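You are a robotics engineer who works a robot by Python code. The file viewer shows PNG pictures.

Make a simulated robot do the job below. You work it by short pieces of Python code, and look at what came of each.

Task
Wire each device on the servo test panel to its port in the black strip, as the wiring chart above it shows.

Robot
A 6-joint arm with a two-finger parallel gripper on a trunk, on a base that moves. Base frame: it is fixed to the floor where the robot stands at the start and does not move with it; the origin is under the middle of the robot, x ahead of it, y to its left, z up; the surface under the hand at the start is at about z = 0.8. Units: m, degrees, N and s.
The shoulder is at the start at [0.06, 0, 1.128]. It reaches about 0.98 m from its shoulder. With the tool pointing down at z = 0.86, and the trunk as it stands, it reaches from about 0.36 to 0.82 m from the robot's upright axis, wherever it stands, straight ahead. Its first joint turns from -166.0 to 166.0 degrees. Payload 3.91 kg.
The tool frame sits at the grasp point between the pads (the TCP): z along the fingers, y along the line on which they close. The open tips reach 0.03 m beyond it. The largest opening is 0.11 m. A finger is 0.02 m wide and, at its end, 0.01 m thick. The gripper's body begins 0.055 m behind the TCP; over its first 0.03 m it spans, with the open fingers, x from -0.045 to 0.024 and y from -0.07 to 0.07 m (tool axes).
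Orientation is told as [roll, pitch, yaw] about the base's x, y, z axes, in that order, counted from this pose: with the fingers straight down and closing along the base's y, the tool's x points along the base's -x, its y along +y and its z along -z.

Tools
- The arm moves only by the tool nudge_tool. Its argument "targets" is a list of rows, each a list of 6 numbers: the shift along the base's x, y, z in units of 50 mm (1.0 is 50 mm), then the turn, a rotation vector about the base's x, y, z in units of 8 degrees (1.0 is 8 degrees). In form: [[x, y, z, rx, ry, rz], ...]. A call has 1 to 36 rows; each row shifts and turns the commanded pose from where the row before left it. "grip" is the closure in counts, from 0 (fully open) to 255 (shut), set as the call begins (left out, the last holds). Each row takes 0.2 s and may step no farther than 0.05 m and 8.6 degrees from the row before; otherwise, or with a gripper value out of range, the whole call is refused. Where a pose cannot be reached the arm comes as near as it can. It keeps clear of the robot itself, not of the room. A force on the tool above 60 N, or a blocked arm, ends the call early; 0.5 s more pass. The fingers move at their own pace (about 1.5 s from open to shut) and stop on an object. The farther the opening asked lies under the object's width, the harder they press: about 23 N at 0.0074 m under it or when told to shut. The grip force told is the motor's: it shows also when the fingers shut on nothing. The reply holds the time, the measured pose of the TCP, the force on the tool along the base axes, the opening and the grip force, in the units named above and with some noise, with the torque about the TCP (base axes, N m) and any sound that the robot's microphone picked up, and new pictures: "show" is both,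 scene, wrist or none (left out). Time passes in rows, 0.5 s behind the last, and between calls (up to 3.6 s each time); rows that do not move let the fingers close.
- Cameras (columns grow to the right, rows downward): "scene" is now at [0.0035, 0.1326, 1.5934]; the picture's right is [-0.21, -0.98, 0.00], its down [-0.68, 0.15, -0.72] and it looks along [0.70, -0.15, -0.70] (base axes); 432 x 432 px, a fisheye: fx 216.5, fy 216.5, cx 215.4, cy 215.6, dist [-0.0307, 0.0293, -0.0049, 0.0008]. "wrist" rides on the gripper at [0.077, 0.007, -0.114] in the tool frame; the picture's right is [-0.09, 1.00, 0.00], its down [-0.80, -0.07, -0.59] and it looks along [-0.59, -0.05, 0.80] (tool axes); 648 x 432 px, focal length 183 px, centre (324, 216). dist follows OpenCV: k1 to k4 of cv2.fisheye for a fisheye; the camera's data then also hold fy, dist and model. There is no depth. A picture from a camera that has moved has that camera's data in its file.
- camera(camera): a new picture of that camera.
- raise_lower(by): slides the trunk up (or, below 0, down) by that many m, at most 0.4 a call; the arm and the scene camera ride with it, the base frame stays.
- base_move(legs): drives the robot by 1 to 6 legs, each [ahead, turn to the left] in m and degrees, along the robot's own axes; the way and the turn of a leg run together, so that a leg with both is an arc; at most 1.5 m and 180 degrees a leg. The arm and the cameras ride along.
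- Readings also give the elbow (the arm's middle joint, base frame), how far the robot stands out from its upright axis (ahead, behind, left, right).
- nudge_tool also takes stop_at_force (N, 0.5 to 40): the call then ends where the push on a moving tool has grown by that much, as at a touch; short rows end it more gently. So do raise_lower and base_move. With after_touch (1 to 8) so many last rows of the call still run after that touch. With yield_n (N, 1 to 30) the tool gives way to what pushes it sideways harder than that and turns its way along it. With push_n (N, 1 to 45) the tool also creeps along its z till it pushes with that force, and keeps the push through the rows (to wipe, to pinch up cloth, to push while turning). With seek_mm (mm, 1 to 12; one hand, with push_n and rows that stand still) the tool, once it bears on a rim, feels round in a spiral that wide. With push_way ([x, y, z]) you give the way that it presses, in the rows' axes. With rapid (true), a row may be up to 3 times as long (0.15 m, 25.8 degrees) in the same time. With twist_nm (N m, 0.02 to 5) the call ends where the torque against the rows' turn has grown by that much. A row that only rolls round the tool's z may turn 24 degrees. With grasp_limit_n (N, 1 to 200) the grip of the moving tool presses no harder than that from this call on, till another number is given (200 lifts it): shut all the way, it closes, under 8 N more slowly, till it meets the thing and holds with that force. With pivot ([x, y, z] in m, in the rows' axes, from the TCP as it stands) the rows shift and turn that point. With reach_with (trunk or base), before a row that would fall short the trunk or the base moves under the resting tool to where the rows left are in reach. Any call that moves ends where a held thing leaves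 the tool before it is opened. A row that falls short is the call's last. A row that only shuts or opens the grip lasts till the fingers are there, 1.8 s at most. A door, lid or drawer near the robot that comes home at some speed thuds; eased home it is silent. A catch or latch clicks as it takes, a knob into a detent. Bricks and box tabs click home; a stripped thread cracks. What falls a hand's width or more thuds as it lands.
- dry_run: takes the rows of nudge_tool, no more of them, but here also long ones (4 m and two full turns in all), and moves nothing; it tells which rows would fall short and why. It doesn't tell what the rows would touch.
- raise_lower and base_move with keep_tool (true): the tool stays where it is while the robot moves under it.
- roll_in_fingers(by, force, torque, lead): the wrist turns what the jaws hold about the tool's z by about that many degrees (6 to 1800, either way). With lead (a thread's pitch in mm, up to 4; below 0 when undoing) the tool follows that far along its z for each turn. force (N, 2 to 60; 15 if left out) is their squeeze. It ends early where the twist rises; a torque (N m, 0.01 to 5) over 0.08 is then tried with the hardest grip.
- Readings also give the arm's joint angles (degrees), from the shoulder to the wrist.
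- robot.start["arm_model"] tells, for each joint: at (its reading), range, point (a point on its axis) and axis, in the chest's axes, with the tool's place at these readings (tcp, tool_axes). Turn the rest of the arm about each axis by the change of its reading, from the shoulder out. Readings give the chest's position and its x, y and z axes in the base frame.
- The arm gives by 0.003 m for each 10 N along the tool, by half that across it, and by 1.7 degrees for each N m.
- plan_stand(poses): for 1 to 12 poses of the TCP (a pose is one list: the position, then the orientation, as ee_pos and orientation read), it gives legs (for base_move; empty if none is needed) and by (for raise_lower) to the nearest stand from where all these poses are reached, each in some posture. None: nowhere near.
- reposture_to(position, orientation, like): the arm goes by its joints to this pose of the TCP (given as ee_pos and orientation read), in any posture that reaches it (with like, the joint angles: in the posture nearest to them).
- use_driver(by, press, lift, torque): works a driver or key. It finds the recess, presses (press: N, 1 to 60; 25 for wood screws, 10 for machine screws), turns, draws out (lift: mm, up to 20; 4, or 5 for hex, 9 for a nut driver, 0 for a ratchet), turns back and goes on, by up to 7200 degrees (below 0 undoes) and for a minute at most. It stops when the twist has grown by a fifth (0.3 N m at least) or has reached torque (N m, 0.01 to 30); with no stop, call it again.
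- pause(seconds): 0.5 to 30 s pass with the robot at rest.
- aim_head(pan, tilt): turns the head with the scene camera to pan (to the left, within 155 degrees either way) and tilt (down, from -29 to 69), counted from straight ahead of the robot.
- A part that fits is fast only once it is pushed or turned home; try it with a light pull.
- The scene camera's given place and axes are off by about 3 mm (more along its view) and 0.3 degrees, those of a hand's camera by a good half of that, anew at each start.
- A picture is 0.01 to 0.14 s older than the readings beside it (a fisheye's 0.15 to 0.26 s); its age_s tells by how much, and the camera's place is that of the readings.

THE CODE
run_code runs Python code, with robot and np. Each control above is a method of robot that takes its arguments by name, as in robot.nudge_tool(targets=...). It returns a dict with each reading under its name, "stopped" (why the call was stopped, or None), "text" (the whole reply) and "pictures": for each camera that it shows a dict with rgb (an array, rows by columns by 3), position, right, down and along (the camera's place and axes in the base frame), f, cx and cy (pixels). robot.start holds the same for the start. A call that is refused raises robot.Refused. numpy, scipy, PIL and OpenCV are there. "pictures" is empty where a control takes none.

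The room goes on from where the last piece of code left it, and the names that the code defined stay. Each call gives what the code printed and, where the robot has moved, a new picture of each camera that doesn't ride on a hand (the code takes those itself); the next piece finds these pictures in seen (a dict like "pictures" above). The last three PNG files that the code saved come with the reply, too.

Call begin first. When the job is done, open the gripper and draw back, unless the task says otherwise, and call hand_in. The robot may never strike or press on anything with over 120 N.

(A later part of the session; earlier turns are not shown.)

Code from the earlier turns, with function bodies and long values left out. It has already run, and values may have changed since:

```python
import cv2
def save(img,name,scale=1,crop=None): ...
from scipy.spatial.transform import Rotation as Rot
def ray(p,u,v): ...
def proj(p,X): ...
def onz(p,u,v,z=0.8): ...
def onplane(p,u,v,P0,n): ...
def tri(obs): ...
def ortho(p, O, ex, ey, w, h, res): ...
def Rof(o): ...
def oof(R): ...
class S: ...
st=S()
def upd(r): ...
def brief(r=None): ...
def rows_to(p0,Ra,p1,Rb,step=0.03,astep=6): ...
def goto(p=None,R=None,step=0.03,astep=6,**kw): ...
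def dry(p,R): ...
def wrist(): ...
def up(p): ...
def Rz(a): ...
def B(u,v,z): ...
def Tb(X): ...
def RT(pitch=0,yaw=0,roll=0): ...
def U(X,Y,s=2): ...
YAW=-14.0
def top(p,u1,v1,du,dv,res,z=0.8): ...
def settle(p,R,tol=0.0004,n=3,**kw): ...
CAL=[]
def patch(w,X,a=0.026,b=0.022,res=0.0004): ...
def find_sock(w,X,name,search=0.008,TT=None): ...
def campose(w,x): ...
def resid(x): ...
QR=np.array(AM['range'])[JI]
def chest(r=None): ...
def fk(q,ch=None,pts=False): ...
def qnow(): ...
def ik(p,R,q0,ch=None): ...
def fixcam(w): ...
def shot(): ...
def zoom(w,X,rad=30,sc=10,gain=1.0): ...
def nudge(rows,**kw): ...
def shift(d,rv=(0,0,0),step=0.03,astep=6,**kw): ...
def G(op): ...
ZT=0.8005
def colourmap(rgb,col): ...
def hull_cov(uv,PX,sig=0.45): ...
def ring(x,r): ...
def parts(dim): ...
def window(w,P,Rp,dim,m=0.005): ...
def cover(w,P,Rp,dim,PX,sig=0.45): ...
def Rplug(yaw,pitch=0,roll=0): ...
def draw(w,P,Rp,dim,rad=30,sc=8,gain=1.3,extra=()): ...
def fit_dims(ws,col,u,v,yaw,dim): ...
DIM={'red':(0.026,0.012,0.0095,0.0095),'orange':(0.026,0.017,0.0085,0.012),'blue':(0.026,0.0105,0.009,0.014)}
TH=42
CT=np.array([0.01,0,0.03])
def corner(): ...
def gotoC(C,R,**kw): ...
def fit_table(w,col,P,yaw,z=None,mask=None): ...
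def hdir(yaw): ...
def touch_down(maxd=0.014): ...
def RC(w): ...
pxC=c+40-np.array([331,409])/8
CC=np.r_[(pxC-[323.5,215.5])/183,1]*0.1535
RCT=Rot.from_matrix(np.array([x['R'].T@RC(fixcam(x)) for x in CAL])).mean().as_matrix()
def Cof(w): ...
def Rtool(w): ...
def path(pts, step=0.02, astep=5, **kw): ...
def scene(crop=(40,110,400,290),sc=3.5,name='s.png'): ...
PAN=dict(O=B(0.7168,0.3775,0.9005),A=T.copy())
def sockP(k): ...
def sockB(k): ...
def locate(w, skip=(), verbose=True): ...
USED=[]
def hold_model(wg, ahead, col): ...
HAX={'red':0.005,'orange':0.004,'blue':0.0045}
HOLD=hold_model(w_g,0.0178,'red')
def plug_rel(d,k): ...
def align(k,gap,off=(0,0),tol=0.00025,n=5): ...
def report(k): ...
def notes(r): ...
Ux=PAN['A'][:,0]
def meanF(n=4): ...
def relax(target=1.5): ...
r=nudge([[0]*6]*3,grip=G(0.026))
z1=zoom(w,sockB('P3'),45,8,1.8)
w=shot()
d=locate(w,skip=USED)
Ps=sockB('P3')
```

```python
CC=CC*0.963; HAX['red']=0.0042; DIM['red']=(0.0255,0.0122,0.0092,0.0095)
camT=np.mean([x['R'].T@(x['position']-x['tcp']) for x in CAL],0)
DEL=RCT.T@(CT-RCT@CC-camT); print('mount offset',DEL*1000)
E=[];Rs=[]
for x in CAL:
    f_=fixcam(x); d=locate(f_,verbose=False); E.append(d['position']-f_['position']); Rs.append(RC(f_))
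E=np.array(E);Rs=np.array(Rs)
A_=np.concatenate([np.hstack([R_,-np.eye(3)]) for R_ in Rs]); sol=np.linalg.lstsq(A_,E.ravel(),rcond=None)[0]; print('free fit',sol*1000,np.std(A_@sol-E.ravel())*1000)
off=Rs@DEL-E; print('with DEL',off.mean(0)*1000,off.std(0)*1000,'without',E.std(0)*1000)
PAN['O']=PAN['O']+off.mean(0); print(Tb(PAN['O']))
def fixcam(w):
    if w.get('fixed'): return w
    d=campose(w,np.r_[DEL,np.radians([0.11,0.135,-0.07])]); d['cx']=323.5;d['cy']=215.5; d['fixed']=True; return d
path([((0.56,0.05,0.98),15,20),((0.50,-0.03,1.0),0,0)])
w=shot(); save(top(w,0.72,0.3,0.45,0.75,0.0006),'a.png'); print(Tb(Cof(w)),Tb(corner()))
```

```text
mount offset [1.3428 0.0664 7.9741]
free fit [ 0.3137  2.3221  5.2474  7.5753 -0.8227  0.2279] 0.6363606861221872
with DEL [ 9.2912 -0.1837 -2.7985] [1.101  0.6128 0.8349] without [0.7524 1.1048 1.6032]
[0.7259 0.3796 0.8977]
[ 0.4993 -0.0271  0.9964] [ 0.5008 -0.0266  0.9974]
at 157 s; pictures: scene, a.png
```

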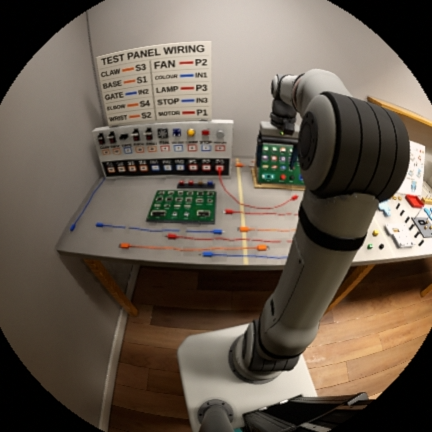

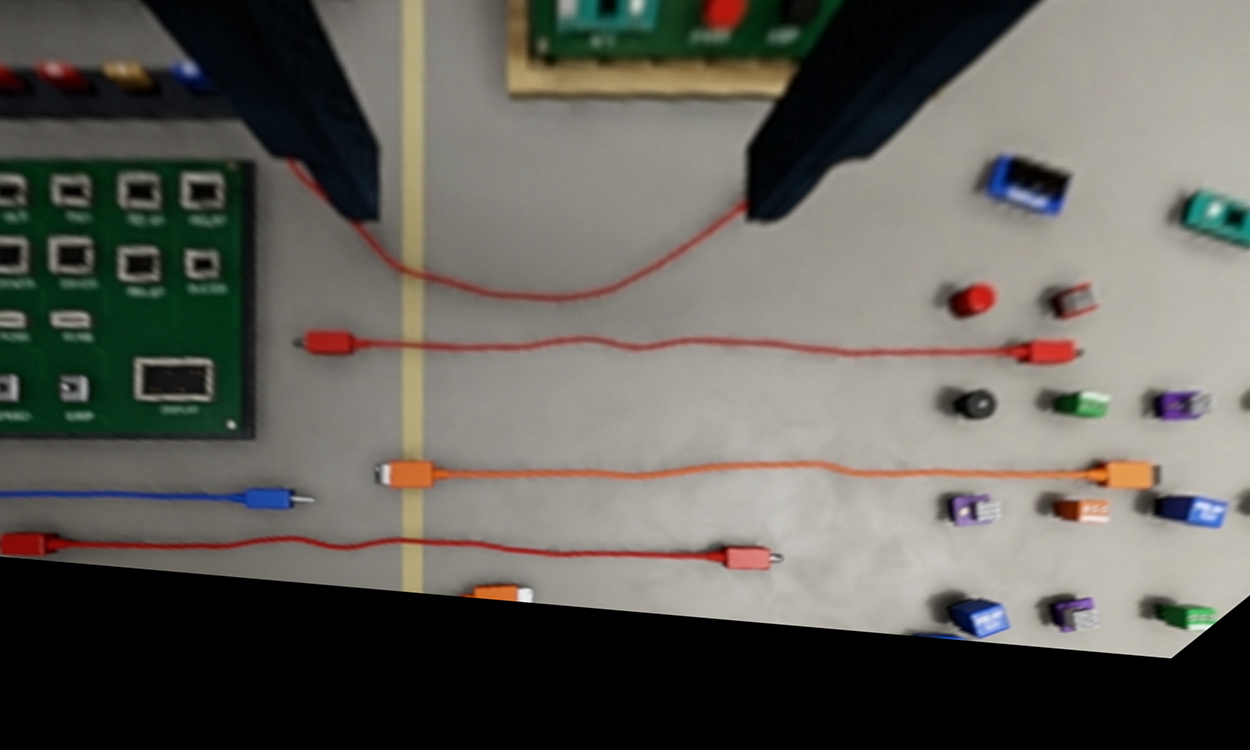

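```python
BACK=0.020
def tyaw(): 
    y=st.R[:,1]; return (np.degrees(np.arctan2(-y[0],y[1]))-YAW+180)%360-180
def hover(col,u,v,yaw,op=0.034,h=0.03,th=None,via=()):
    # (u,v): middle of the plug's front face
    global PK
    th=TH if th is None else th
    P=B(u,v,ZT+0.004); C=Tb(P-hdir(yaw)*BACK)
    path(list(via)+[((C[0],C[1],ZT+h+0.03),th,yaw),((C[0],C[1],ZT+h),th,yaw)],grip=G(op))
    w=shot(); P,yaw,e=fit_table(w,col,P,yaw)
    PK=dict(col=col,P=P,yaw=yaw,th=th); print('plug',np.round(Tb(P),4),round(yaw,1),'res',round(e,3),'q',st.r['joint angles'])
    PK['im']=draw(w,P,Rplug(yaw),DIM[col],rad=40,sc=6,gain=1.5); PK['w']=w
    return w
def descend(back=None):
    back=BACK if back is None else back
    col,P,yaw,th=PK['col'],PK['P'],PK['yaw'],PK['th']
    C=P-hdir(yaw)*back; C[2]=ZT+0.006
    gotoC(C,RT(th,yaw),step=0.008)
    for i in range(3):
        r=touch_down(0.014 if i==0 else 0.007)
        if not r['stopped']: print('no touch'); return None
        w=shot(); Cn=Cof(w)
        P,y2,e=fit_table(w,col,P,yaw,z=Cn[2]); rel=(P-Cn)@Rplug(tyaw())
        print(' touch z',round(corner()[2],4),'rel mm',np.round(rel*1000,1),'yaw',round(y2-tyaw(),1),'res',round(e,3))
        if abs(rel[0]-back)<0.0022 and abs(rel[1])<0.002: break
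        if i==2: break
        d=Rplug(tyaw())@np.array([rel[0]-back,rel[1],0])
        shift([0,0,0.003]); shift(d)
    PK['rel']=rel; PK['P']=P; PK['im2']=draw(w,P,Rplug(y2),DIM[col],rad=40,sc=6,gain=1.5)
    return w
def grasp():
    global HOLD
    r=nudge([[0]*6]*5,grip=255); wg=shot(); HOLD=hold_model(wg,PK['rel'][0],PK['col']); HOLD['wg']=wg
    shift([0,0,0.02],step=0.005); wl=shot(); HOLD['wl']=wl; brief()
    return np.hstack([zoom(wg,pxC+[0,3],30,8,1.6),zoom(wl,pxC+[0,3],30,8,1.6)])
w=hover('red',0.514,0.117,90,via=[((0.51,0.05,0.93),25,50)])
save(up(w),'a.png',2)
w=descend(); save(np.hstack([PK['im'],PK['im2']]),'b.png')
```

```text
plug [0.5152 0.1152 0.8048] 89.6 res 0.131 q [23.0, 17.1, 0.0, 113.3, 46.3, 66.3, -124.5]
 touch z 0.7999 rel mm [24.1  1.6  4.3] yaw -0.4 res 0.167
 touch z 0.7995 rel mm [20.6 -0.4  4.3] yaw -0.2 res 0.168
at 171 s; pictures: scene, a.png, b.png
```

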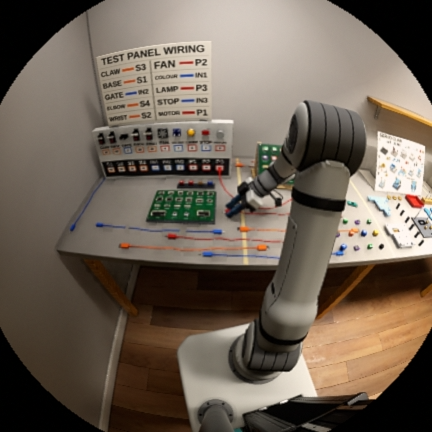

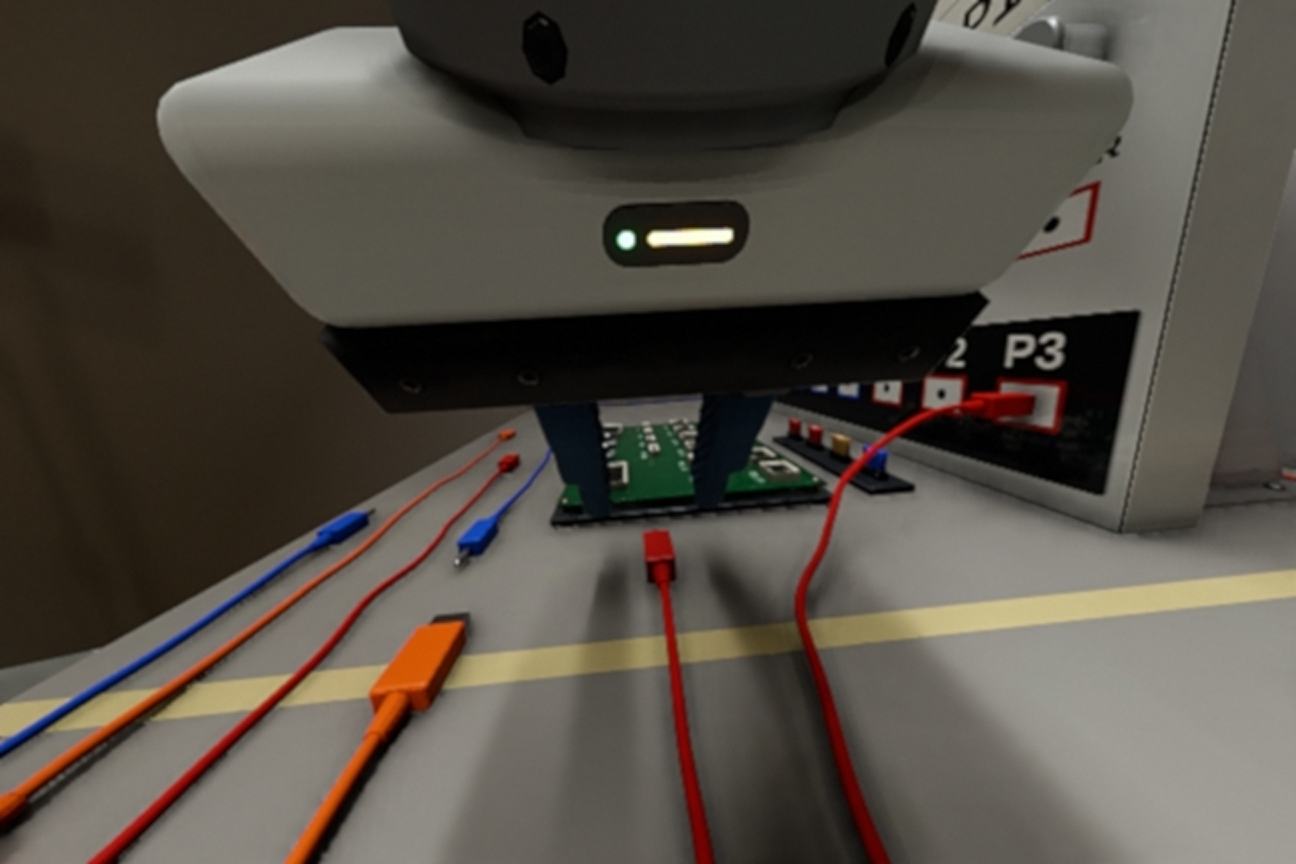

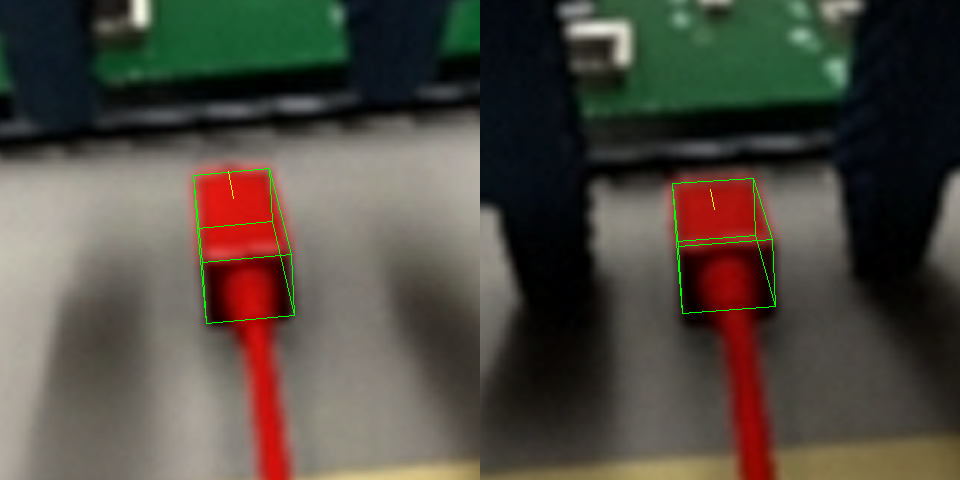

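```python
g=grasp()
path([((0.515,0.13,0.87),42,90),((0.51,0.34,0.89),42,90)])
s=scene()
kv=Tb(sockB('P2'))
path([((0.53,0.27,0.91),42,50),((0.58,kv[1]+0.01,0.89),42,0),((0.655,kv[1],0.852),42,0)])
d=align('P2',0.003)
save(np.hstack([g,zoom(d,pxC+[0,3],30,8,1.8)]),'a.png'); save(up(d),'b.png',2)
```

```text
t 174.3 pos [0.5203, -0.0393, 0.8484] ori [-0.3, -42.1, 76.0] F [-0.7, -0.5, -0.1] T [-0.02, -0.03, 0.03] open 0.0118 gf 23.1 stop None
locate n 8 err 0.04 0.09 shift mm [ 0.1  0.4 -1.2] rot [-0.04  0.01  0.04]
 tip [-41.23  -1.8    4.05] ang [0.23 0.06 0.34]
 tip [-4.82  0.54 -0.85] ang [0.24 0.1  0.35]
 tip [-2.66  0.69 -0.16] ang [0.24 0.09 0.36]
 tip [-2.5  -0.27  0.61] ang [0.23 0.1  0.34]
 tip [-3.37 -0.17 -0.71] ang [0.24 0.1  0.36]
at 188 s; pictures: scene, s.png, a.png, b.png
```

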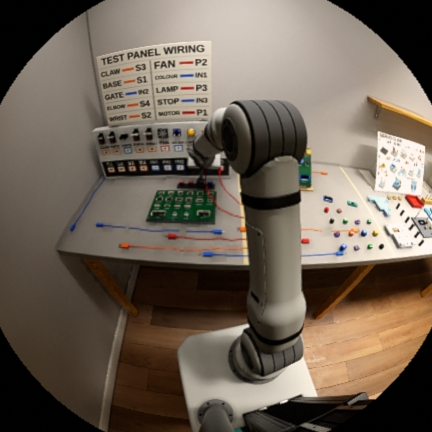

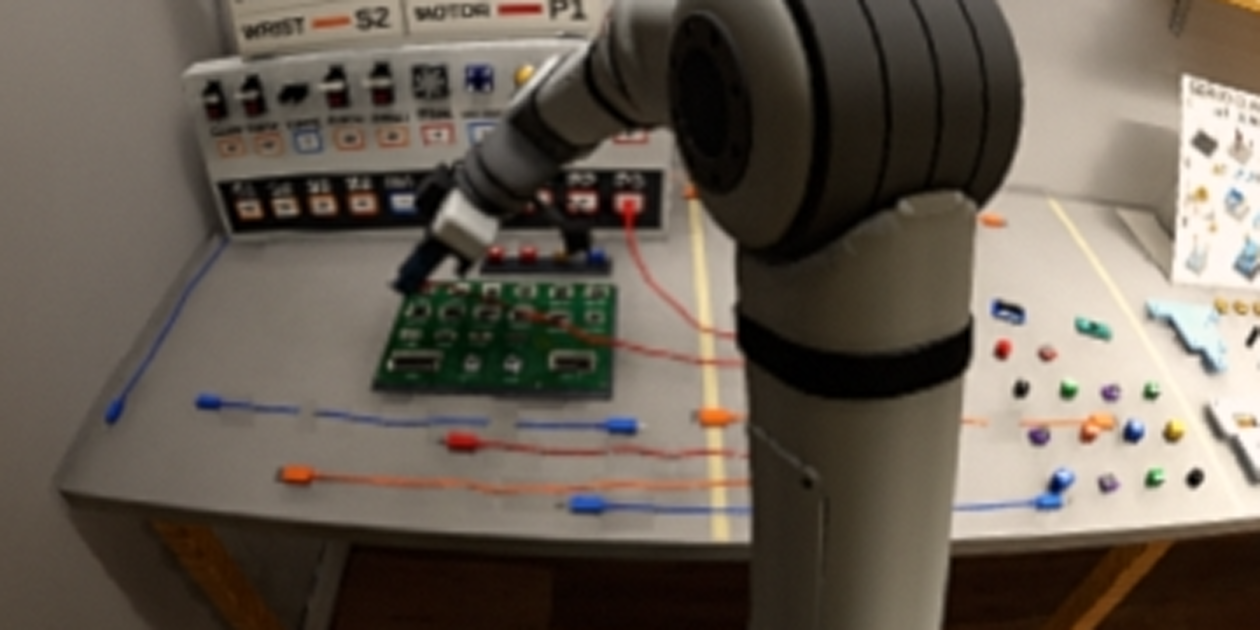

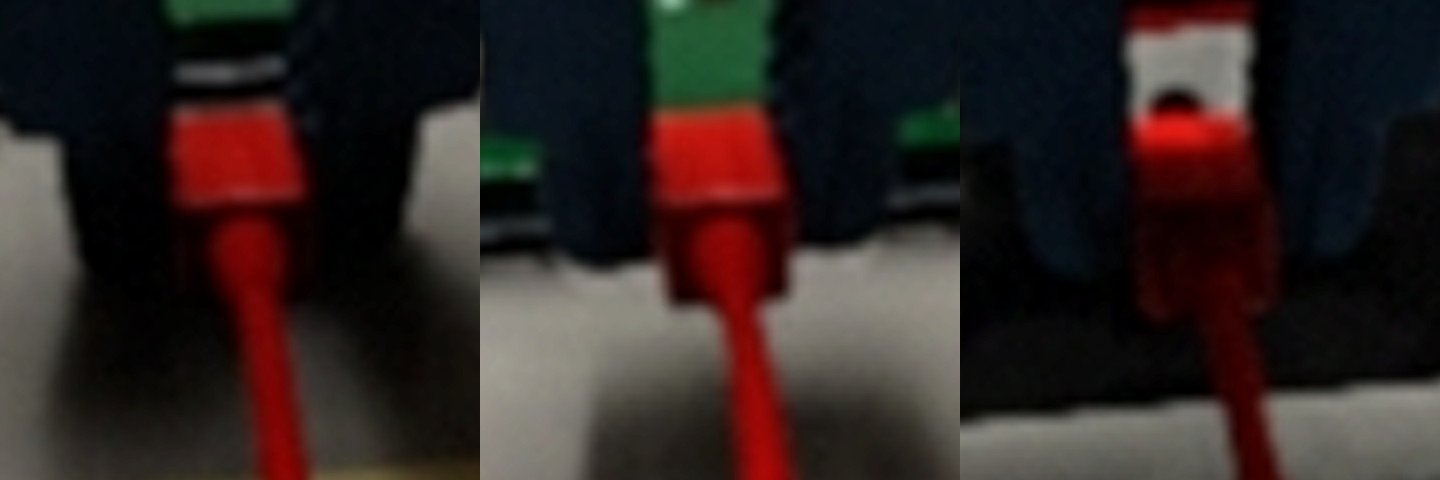

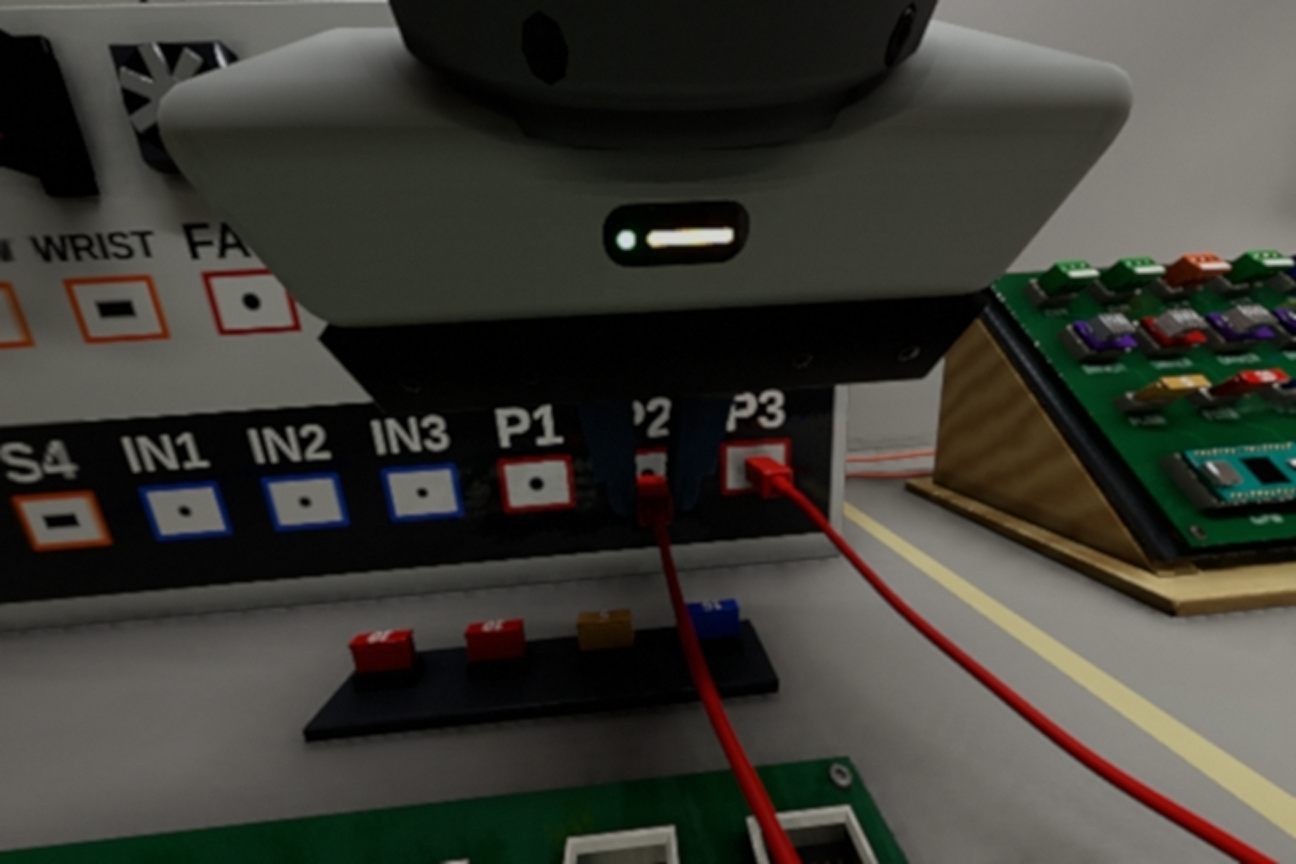

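```python
def enter(k,dist=None):
    dist=0.003+DIM[HOLD['col']][3]-0.001 if dist is None else dist
    r=shift(PAN['A'][:,0]*dist,step=0.0007,stop_at_force=6); notes(r)
    return report(k)
def push(k,F=16,n=9):
    r=nudge([[0]*6]*n,push_n=F,push_way=[float(x) for x in PAN['A'][:,0]]); notes(r)
    d,t=report(k); return d,t,('snap' in r['text'] or 'click' in r['text'])
def release(k,op=0.026):
    F=relax(2.0); d,t=report(k)
    r=nudge([[0]*6]*3,grip=G(op)); notes(r)
    shift(PAN['A']@np.array([-0.012,0,0.025]),step=0.006)
    USED.append(k); w=shot(); return w
d,t=enter('P2')
if t[0]>0.004:
    d,t,sn=push('P2')
    if sn: w=release('P2'); save(zoom(w,sockB('P2'),60,7,1.8),'a.png')
else: save(zoom(d,pxC,45,10,1.8),'a.png')
```

```text
["stopped in row 16: the force on the tool changed by as much as was asked; the commanded pose now lies on the row's line, as far along as the tool got"] F [ 0.2 -0.   1. ]
 tip [6.2  0.12 0.09] ang [ 0.24 -0.01  0.3 ] F [0.1 0.2 2.2] open 0.0118
['heard: snap'] F [-15.5  -0.9   2.4]
 tip [12.37  0.33 -0.24] ang [0.26 0.67 0.29] F [-15.6  -0.6   2. ] open 0.0118
 tip [12.25  0.27 -0.1 ] ang [0.25 0.05 0.13] F [2.6 0.2 0.7] open 0.0118
[] F [-0.3  0.1 -0.7]
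at 203 s; pictures: scene, a.png
```

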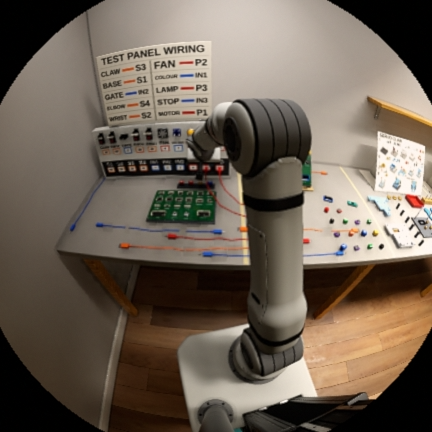

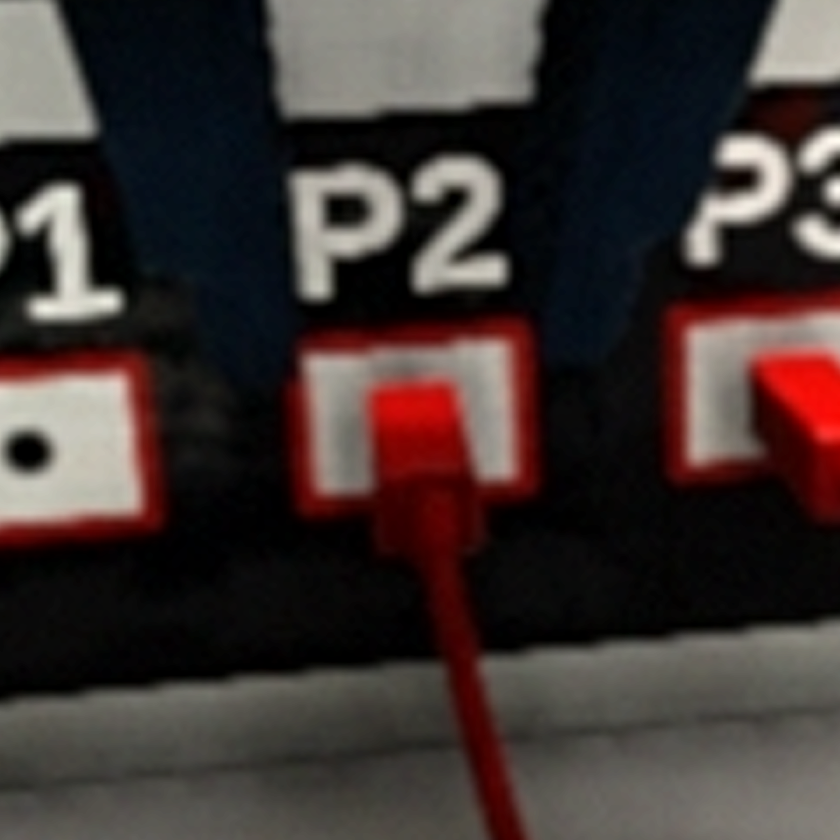

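```python
path([((0.62,0.19,0.95),35,0),((0.46,0.10,1.02),0,0)],grip=G(0.11))
w=shot(); save(top(w,0.72,0.5,0.45,0.85,0.0007),'a.png')
w=hover('red',0.393,0.293,90,via=[((0.40,0.22,0.95),25,50)])
save(up(w),'b.png',2)
w=descend(0.023); save(np.hstack([PK['im'],PK['im2']]),'c.png')
```

```text
plug [0.3949 0.2924 0.8048] 89.2 res 0.131 q [-3.9, 3.7, 0.0, 131.0, 58.7, 48.2, -114.1]
 touch z 0.7996 rel mm [26.5 -2.   4.3] yaw -0.3 res 0.149
 touch z 0.8001 rel mm [23.6 -0.1  4.3] yaw -0.3 res 0.16
at 220 s; pictures: scene, a.png, b.png, c.png
```

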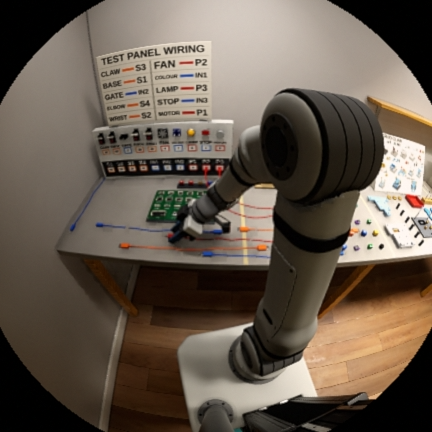

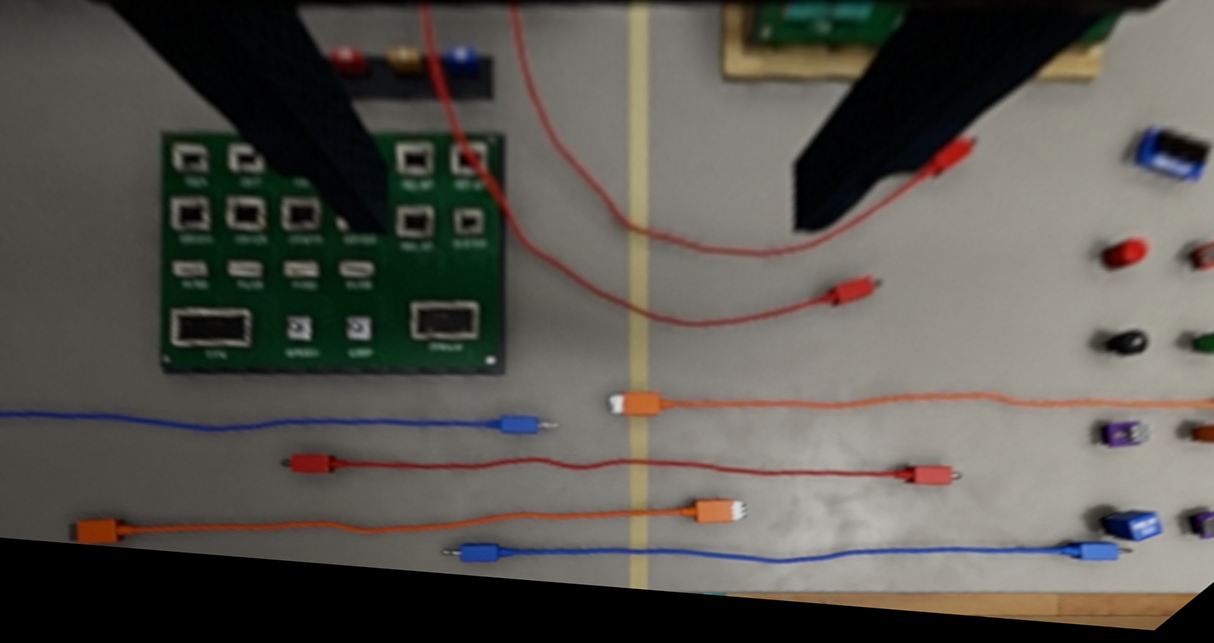

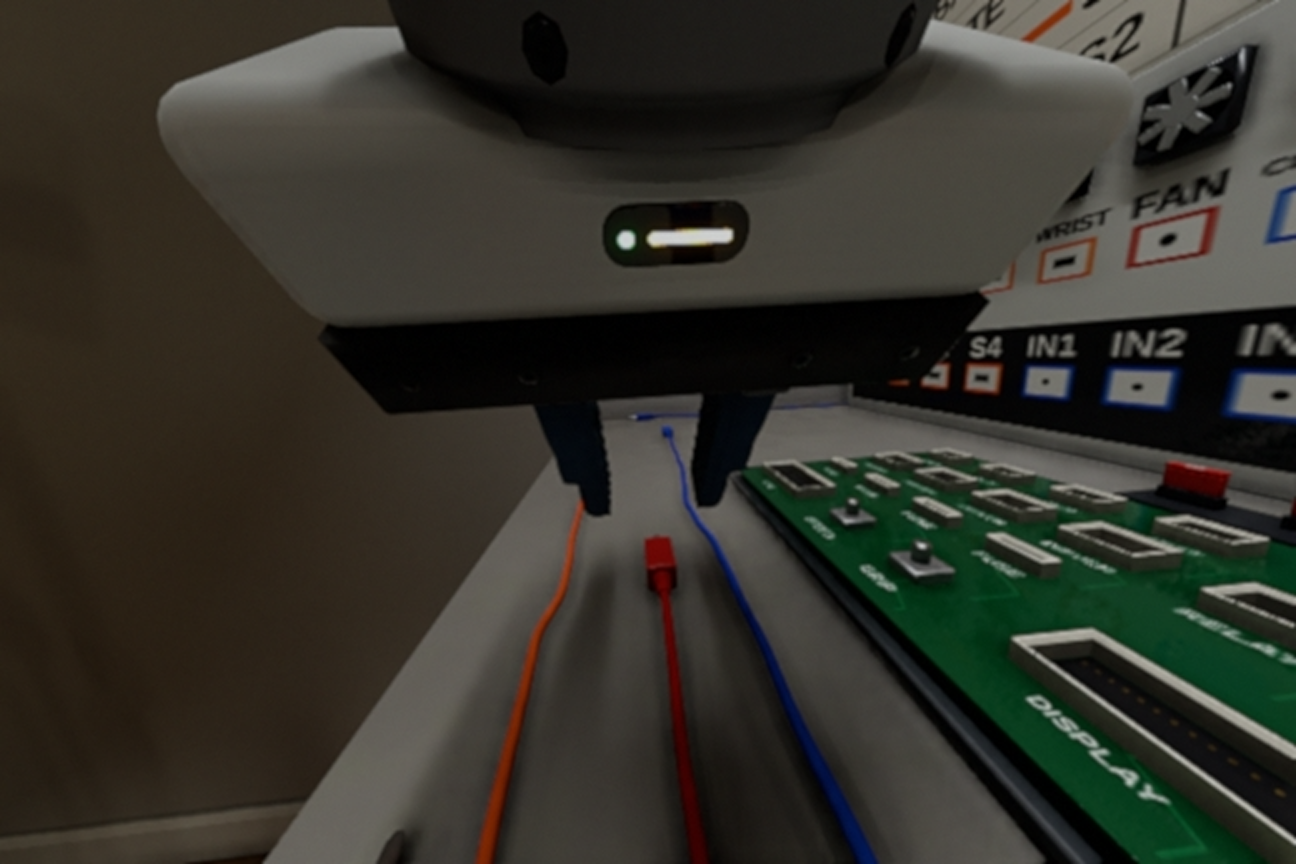

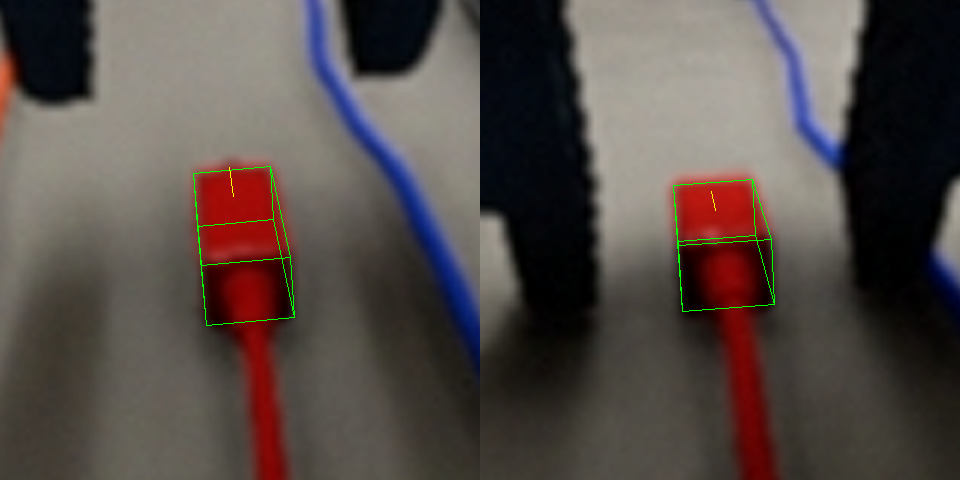

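```python
g=grasp()
kv=Tb(sockB('P1'))
path([((0.395,0.30,0.86),42,90),((0.395,0.48,0.87),42,90),((0.49,0.41,0.97),42,55),((0.59,0.27,0.97),42,10),((0.63,kv[1],0.88),42,0),((0.655,kv[1],0.852),42,0)])
d=align('P1',0.003,tol=0.0005)
save(np.hstack([g,zoom(d,pxC+[0,3],30,8,1.8)]),'a.png'); s=scene()
```

```text
t 223.6 pos [0.4467, 0.1568, 0.8503] ori [-0.2, -42.0, 75.1] F [0.6, 0.1, 0.7] T [-0.04, 0.0, 0.01] open 0.0121 gf 22.9 stop None
locate n 8 err 0.05 0.13 shift mm [ 0.1  0.5 -0.7] rot [-0.    0.03  0.03]
 tip [-36.88  -0.78   1.57] ang [0.1  0.09 0.48]
 tip [-3.77  0.68 -1.5 ] ang [0.07 0.09 0.45]
 tip [-2.44 -0.2   0.19] ang [0.09 0.06 0.47]
at 236 s; pictures: scene, a.png, s.png
```

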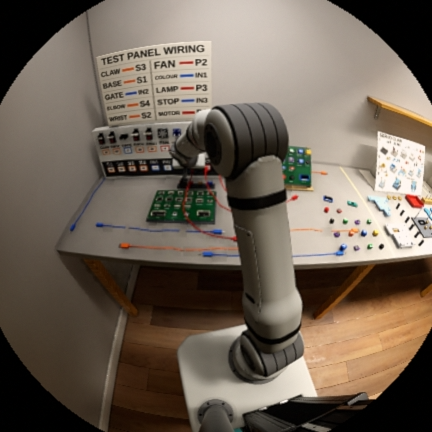

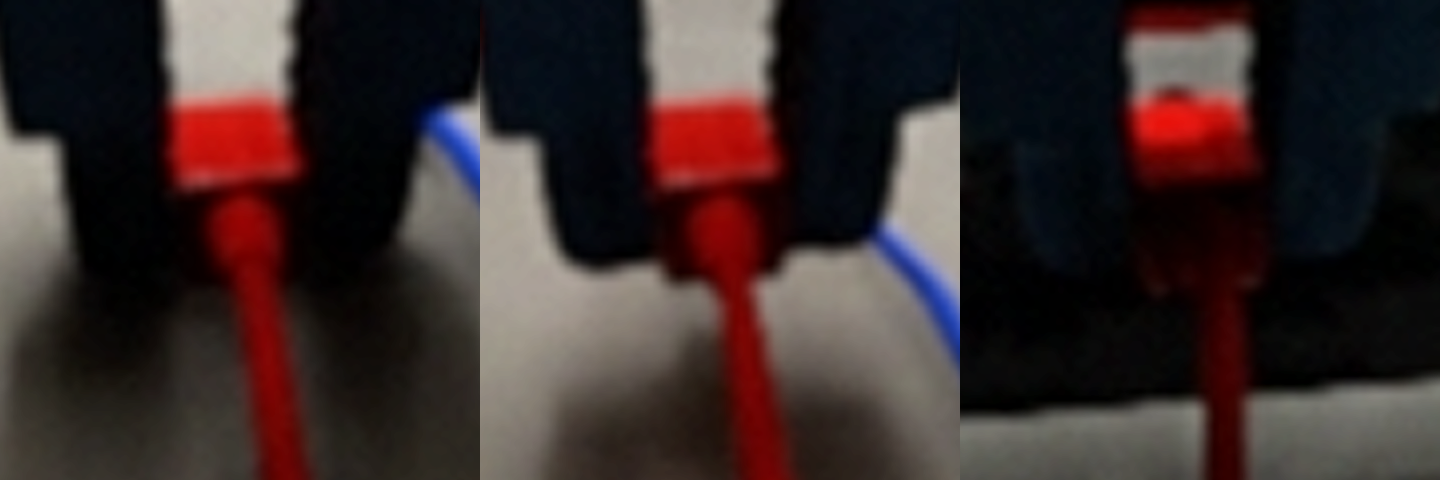

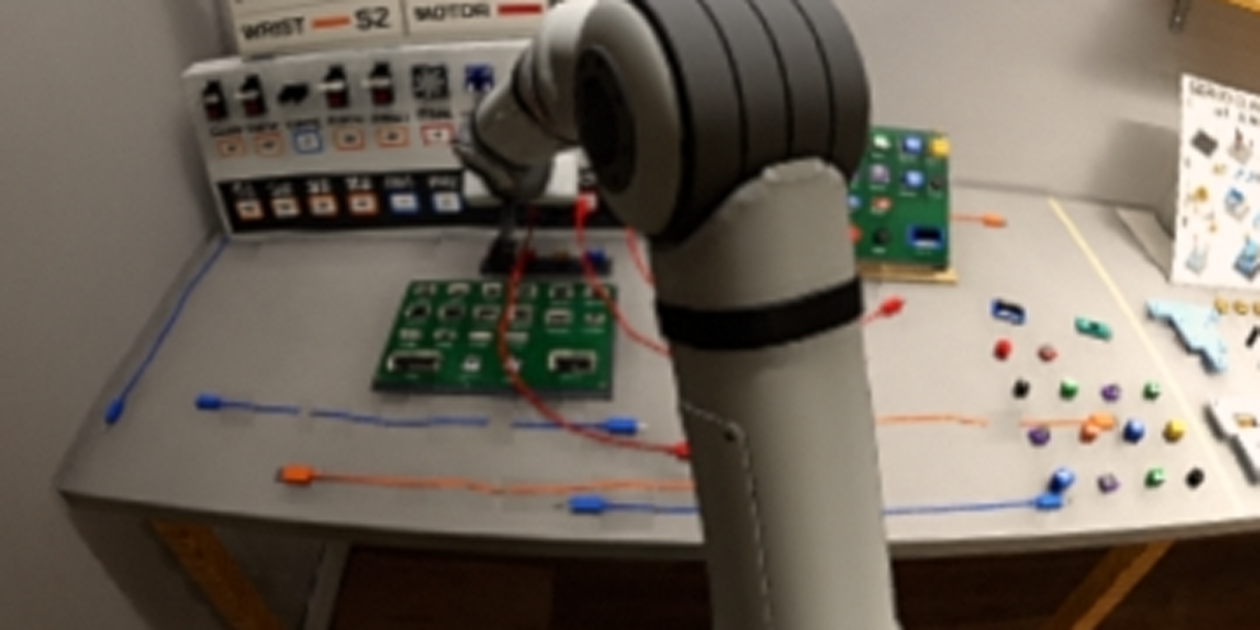

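```python
def insert(k):
    d,t=enter(k)
    if t[0]>0.004:
        d,t,sn=push(k)
        print('C to panel',np.round((Cof(d)-sockB(k))@PAN['A']*1000,1))
        if sn: w=release(k); return True,w
    return False,d
ok,w=insert('P1'); print(ok)
if ok:
    path([((0.63,0.25,0.96),30,0),((0.62,0.27,0.97),20,-25)],grip=G(0.11))
    w=shot(); d=locate(w,skip=USED)
    save(np.hstack([draw(d,sockB(k),PAN['A'],(0.026,0.0125,0.0095),rad=20,sc=12,gain=1.8) for k in ('P1','P2','P3')]),'a.png'); save(up(w),'b.png',2)
else: save(zoom(w,pxC,45,10,1.8),'a.png')
```

```text
["stopped in row 15: the force on the tool changed by as much as was asked; the commanded pose now lies on the row's line, as far along as the tool got"] F [-1.4 -0.1 -1.4]
 tip [5.06 0.24 0.93] ang [0.06 0.17 0.08] F [-1.2 -0.3 -2.2] open 0.0121
['heard: snap'] F [-12.6  -0.7  -3.7]
 tip [10.19  0.3   0.74] ang [-0.06  0.87  0.07] F [-13.2  -0.5  -3.7] open 0.0121
C to panel [-23.    0.3  -3. ]
 tip [10.17  0.29  0.86] ang [-0.04 -0.34  0.04] F [ 2.3 -0.7  0.7] open 0.0121
[] F [ 0.3 -0.  -0.3]
True
locate n 9 err 0.05 0.08 shift mm [0.9 1.3 0.8] rot [-0.15  0.01 -0.04]
at 255 s; pictures: scene, a.png, b.png
```

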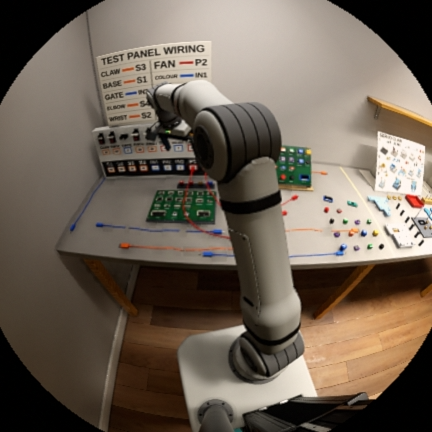

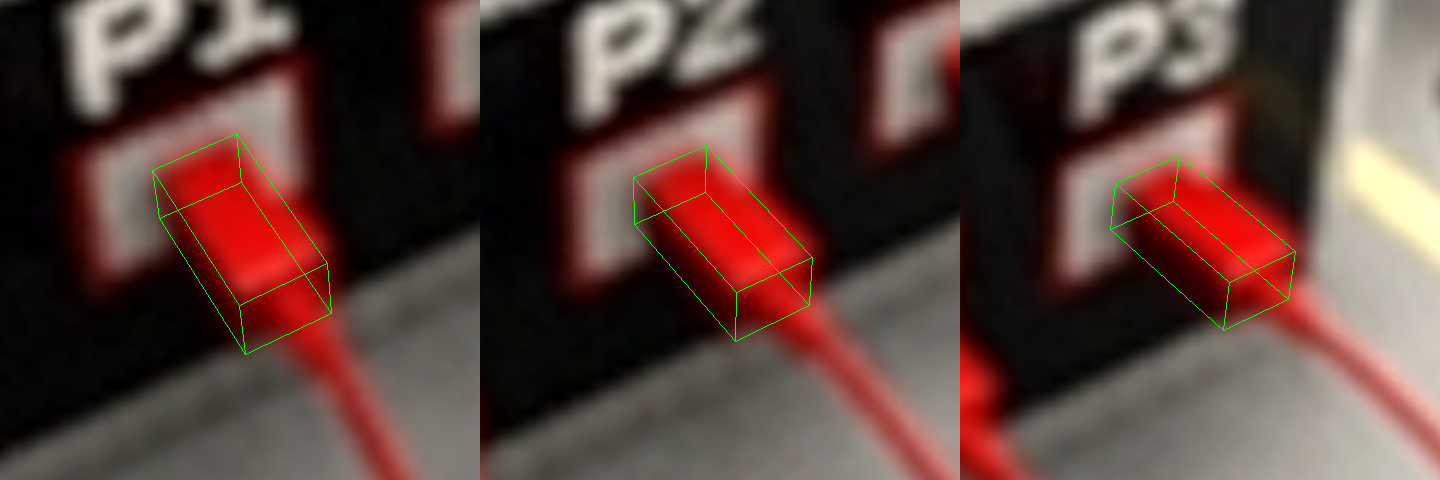

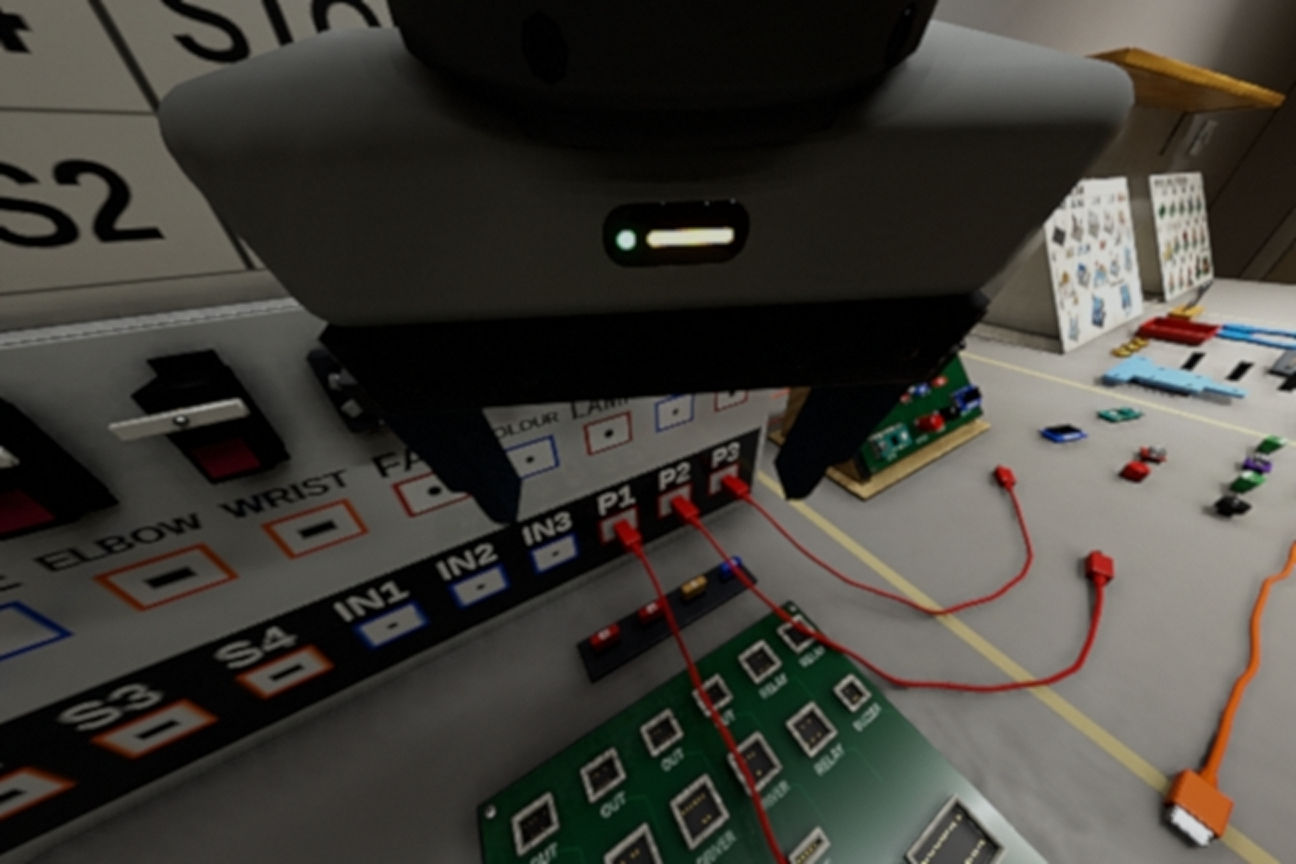

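```python
def hand_pts(op):
    f=[[x,s*(op/2+t),z] for x in(-0.01,0.01) for s in(-1,1) for t,z in((0,0.03),(0.01,0.03),(0.016,0.012),(0.02,-0.05))]
    b=[[x,y,z] for x in(-0.045,0.024) for y,z in((-0.07,-0.055),(0.07,-0.055),(0,-0.055),(-0.075,-0.12),(0.075,-0.12))]
    c=[[x,y,z] for x in(0.06,0.1) for y in(-0.02,0.035) for z in(-0.14,-0.095)]
    wr=[[x,y,z] for x,y in((0.045,0),(-0.045,0),(0,0.045),(0,-0.045)) for z in(-0.15,-0.22,-0.26)]
    return np.array(f+b+c+wr)
def clear(p,R,op):
    X=(p+hand_pts(op)@R.T-PAN['O'])@PAN['A']+[0.7259,0.3796,0.8977]; u,v,z=X.T; out={}
    inp=(v>0.085)&(v<0.675)&(u<0.80)
    out['panel']=np.min(np.where(inp,np.where((z>0.985)&(z<1.045),0.692,0.726)-u,1))
    out['wall']=min(0.72-v.max(),0.925-u.max())
    ins=(v>-0.285)&(v<0.0)&(u>0.655)&(u<0.81)
    out['stand']=np.min(np.where(ins,z-(0.83+np.minimum(u-0.655,0.135)*1.05),1))
    out['table']=z[16:].min()-0.82
    return out
def path(pts,step=0.02,astep=5,marg=0.008,**kw):
    p,R=st.p,st.R; rows=[]; op=max(st.r['opening'],0.11*(1-kw.get('grip',255)/255)); worst={}; q=qnow(); qs=[]
    c0=clear(p,R,st.r['opening'])
    for (c,th,ya,*ro) in pts:
        Rn=RT(th,ya,*ro); pn=B(*c)-Rn@CT; rw=rows_to(p,R,pn,Rn,step,astep); rows+=rw
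        for r_ in rw:
            p=p+np.array(r_[:3])*0.05; R=Rot.from_rotvec(np.array(r_[3:])*8,degrees=True).as_matrix()@R
            for k_,v_ in clear(p,R,op).items(): worst[k_]=min(worst.get(k_,1),v_)
            q,e=ik(p,R,q); qs.append(q)
            if e>0.01 or (q<QR[:,0]).any() or (q>QR[:,1]).any(): raise RuntimeError(f'reach {c} q {np.round(q)} e {e:.3f}')
    bad={k_:round(v_,3) for k_,v_ in worst.items() if v_<min(marg,c0[k_]-0.001)}
    if bad: raise RuntimeError(f'too near {bad}')
    while rows:
        r=nudge(rows[:36],**kw); rows=rows[36:]
        if r['stopped']: raise RuntimeError('STOPPED '+r['stopped'])
        if 'out of reach' in r['text']: raise RuntimeError(str([l for l in r['text'].split('\n') if 'out of reach' in l]))
    return r
def topmap(w,u1,v1,du,dv,res=0.0006,name='a.png',gain=1.0):
    im=np.clip(top(w,u1,v1,du,dv,res,z=0.805).astype(np.float32)*gain,0,255).astype(np.uint8)
    for u in np.arange(np.ceil((u1-du)/0.05)*0.05,u1,0.05):
        y=int((u1-u)/res); cv2.line(im,(0,y),(12,y),(255,255,0),1); cv2.putText(im,f'{u:.2f}',(14,y+4),0,0.42,(255,255,0),1)
        for v in np.arange(np.ceil((v1-dv)/0.05)*0.05,v1,0.05): cv2.drawMarker(im,(int((v1-v)/res),y),(255,255,255),cv2.MARKER_CROSS,5,1)
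    for v in np.arange(np.ceil((v1-dv)/0.05)*0.05,v1,0.05):
        x=int((v1-v)/res); cv2.putText(im,f'{v:.2f}',(x-15,14),0,0.42,(255,255,0),1)
    save(im,name); st.map=(u1,v1,res)
def mp(x,y): u1,v1,res=st.map; return u1-y*res,v1-x*res
def plug_at(xf,yf,xr,yr):
    f=np.array(mp(xf,yf)); r=np.array(mp(xr,yr)); return f[0],f[1],float(np.degrees(np.arctan2((f-r)[1],(f-r)[0])))
print(clear(st.p,st.R,0.11))
path([((0.52,0.2,0.99),10,-10),((0.43,0.10,0.99),0,0)])
w=shot(); topmap(w,0.70,0.45,0.42,0.72)
```

```text
{'panel': np.float64(0.029366305860597297), 'wall': np.float64(0.25430956689544837), 'stand': np.float64(1.0), 'table': np.float64(0.22449634700613308)}
at 259 s; pictures: scene, a.png
```

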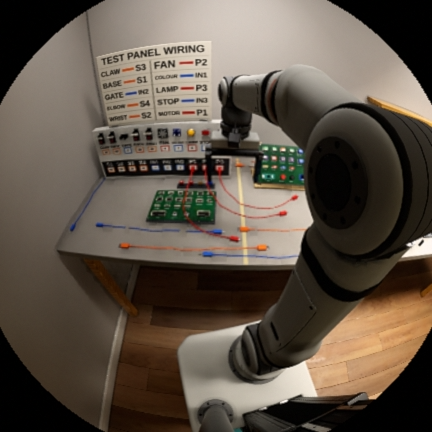

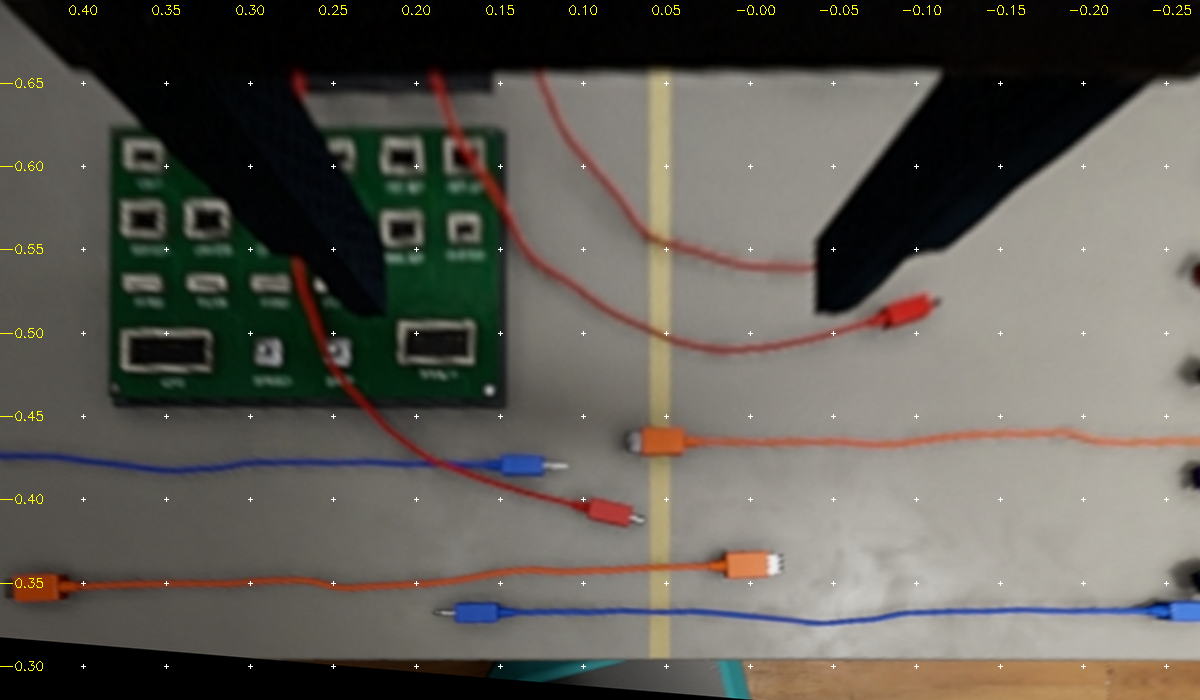

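```python
BACK=0.0215
u,v,ya=plug_at(633,517,589,508); print(u,v,ya)
w=hover('red',u,v,ya,op=0.028,via=[((0.41,0.10,0.95),25,-55)])
save(up(w),'a.png',2)
w=descend(); save(np.hstack([PK['im'],PK['im2']]),'b.png')
```

```text
0.3898 0.07020000000000004 -101.56013079421781
plug [0.3915 0.0723 0.8048] -103.2 res 0.139 q [-17.3, 13.2, 0.0, 118.6, -29.6, 81.2, 146.6]
 touch z 0.8006 rel mm [27.7 -1.8  4.3] yaw -0.8 res 0.165
 touch z 0.7999 rel mm [21.4  0.3  4.3] yaw -0.4 res 0.165
at 271 s; pictures: scene, a.png, b.png
```

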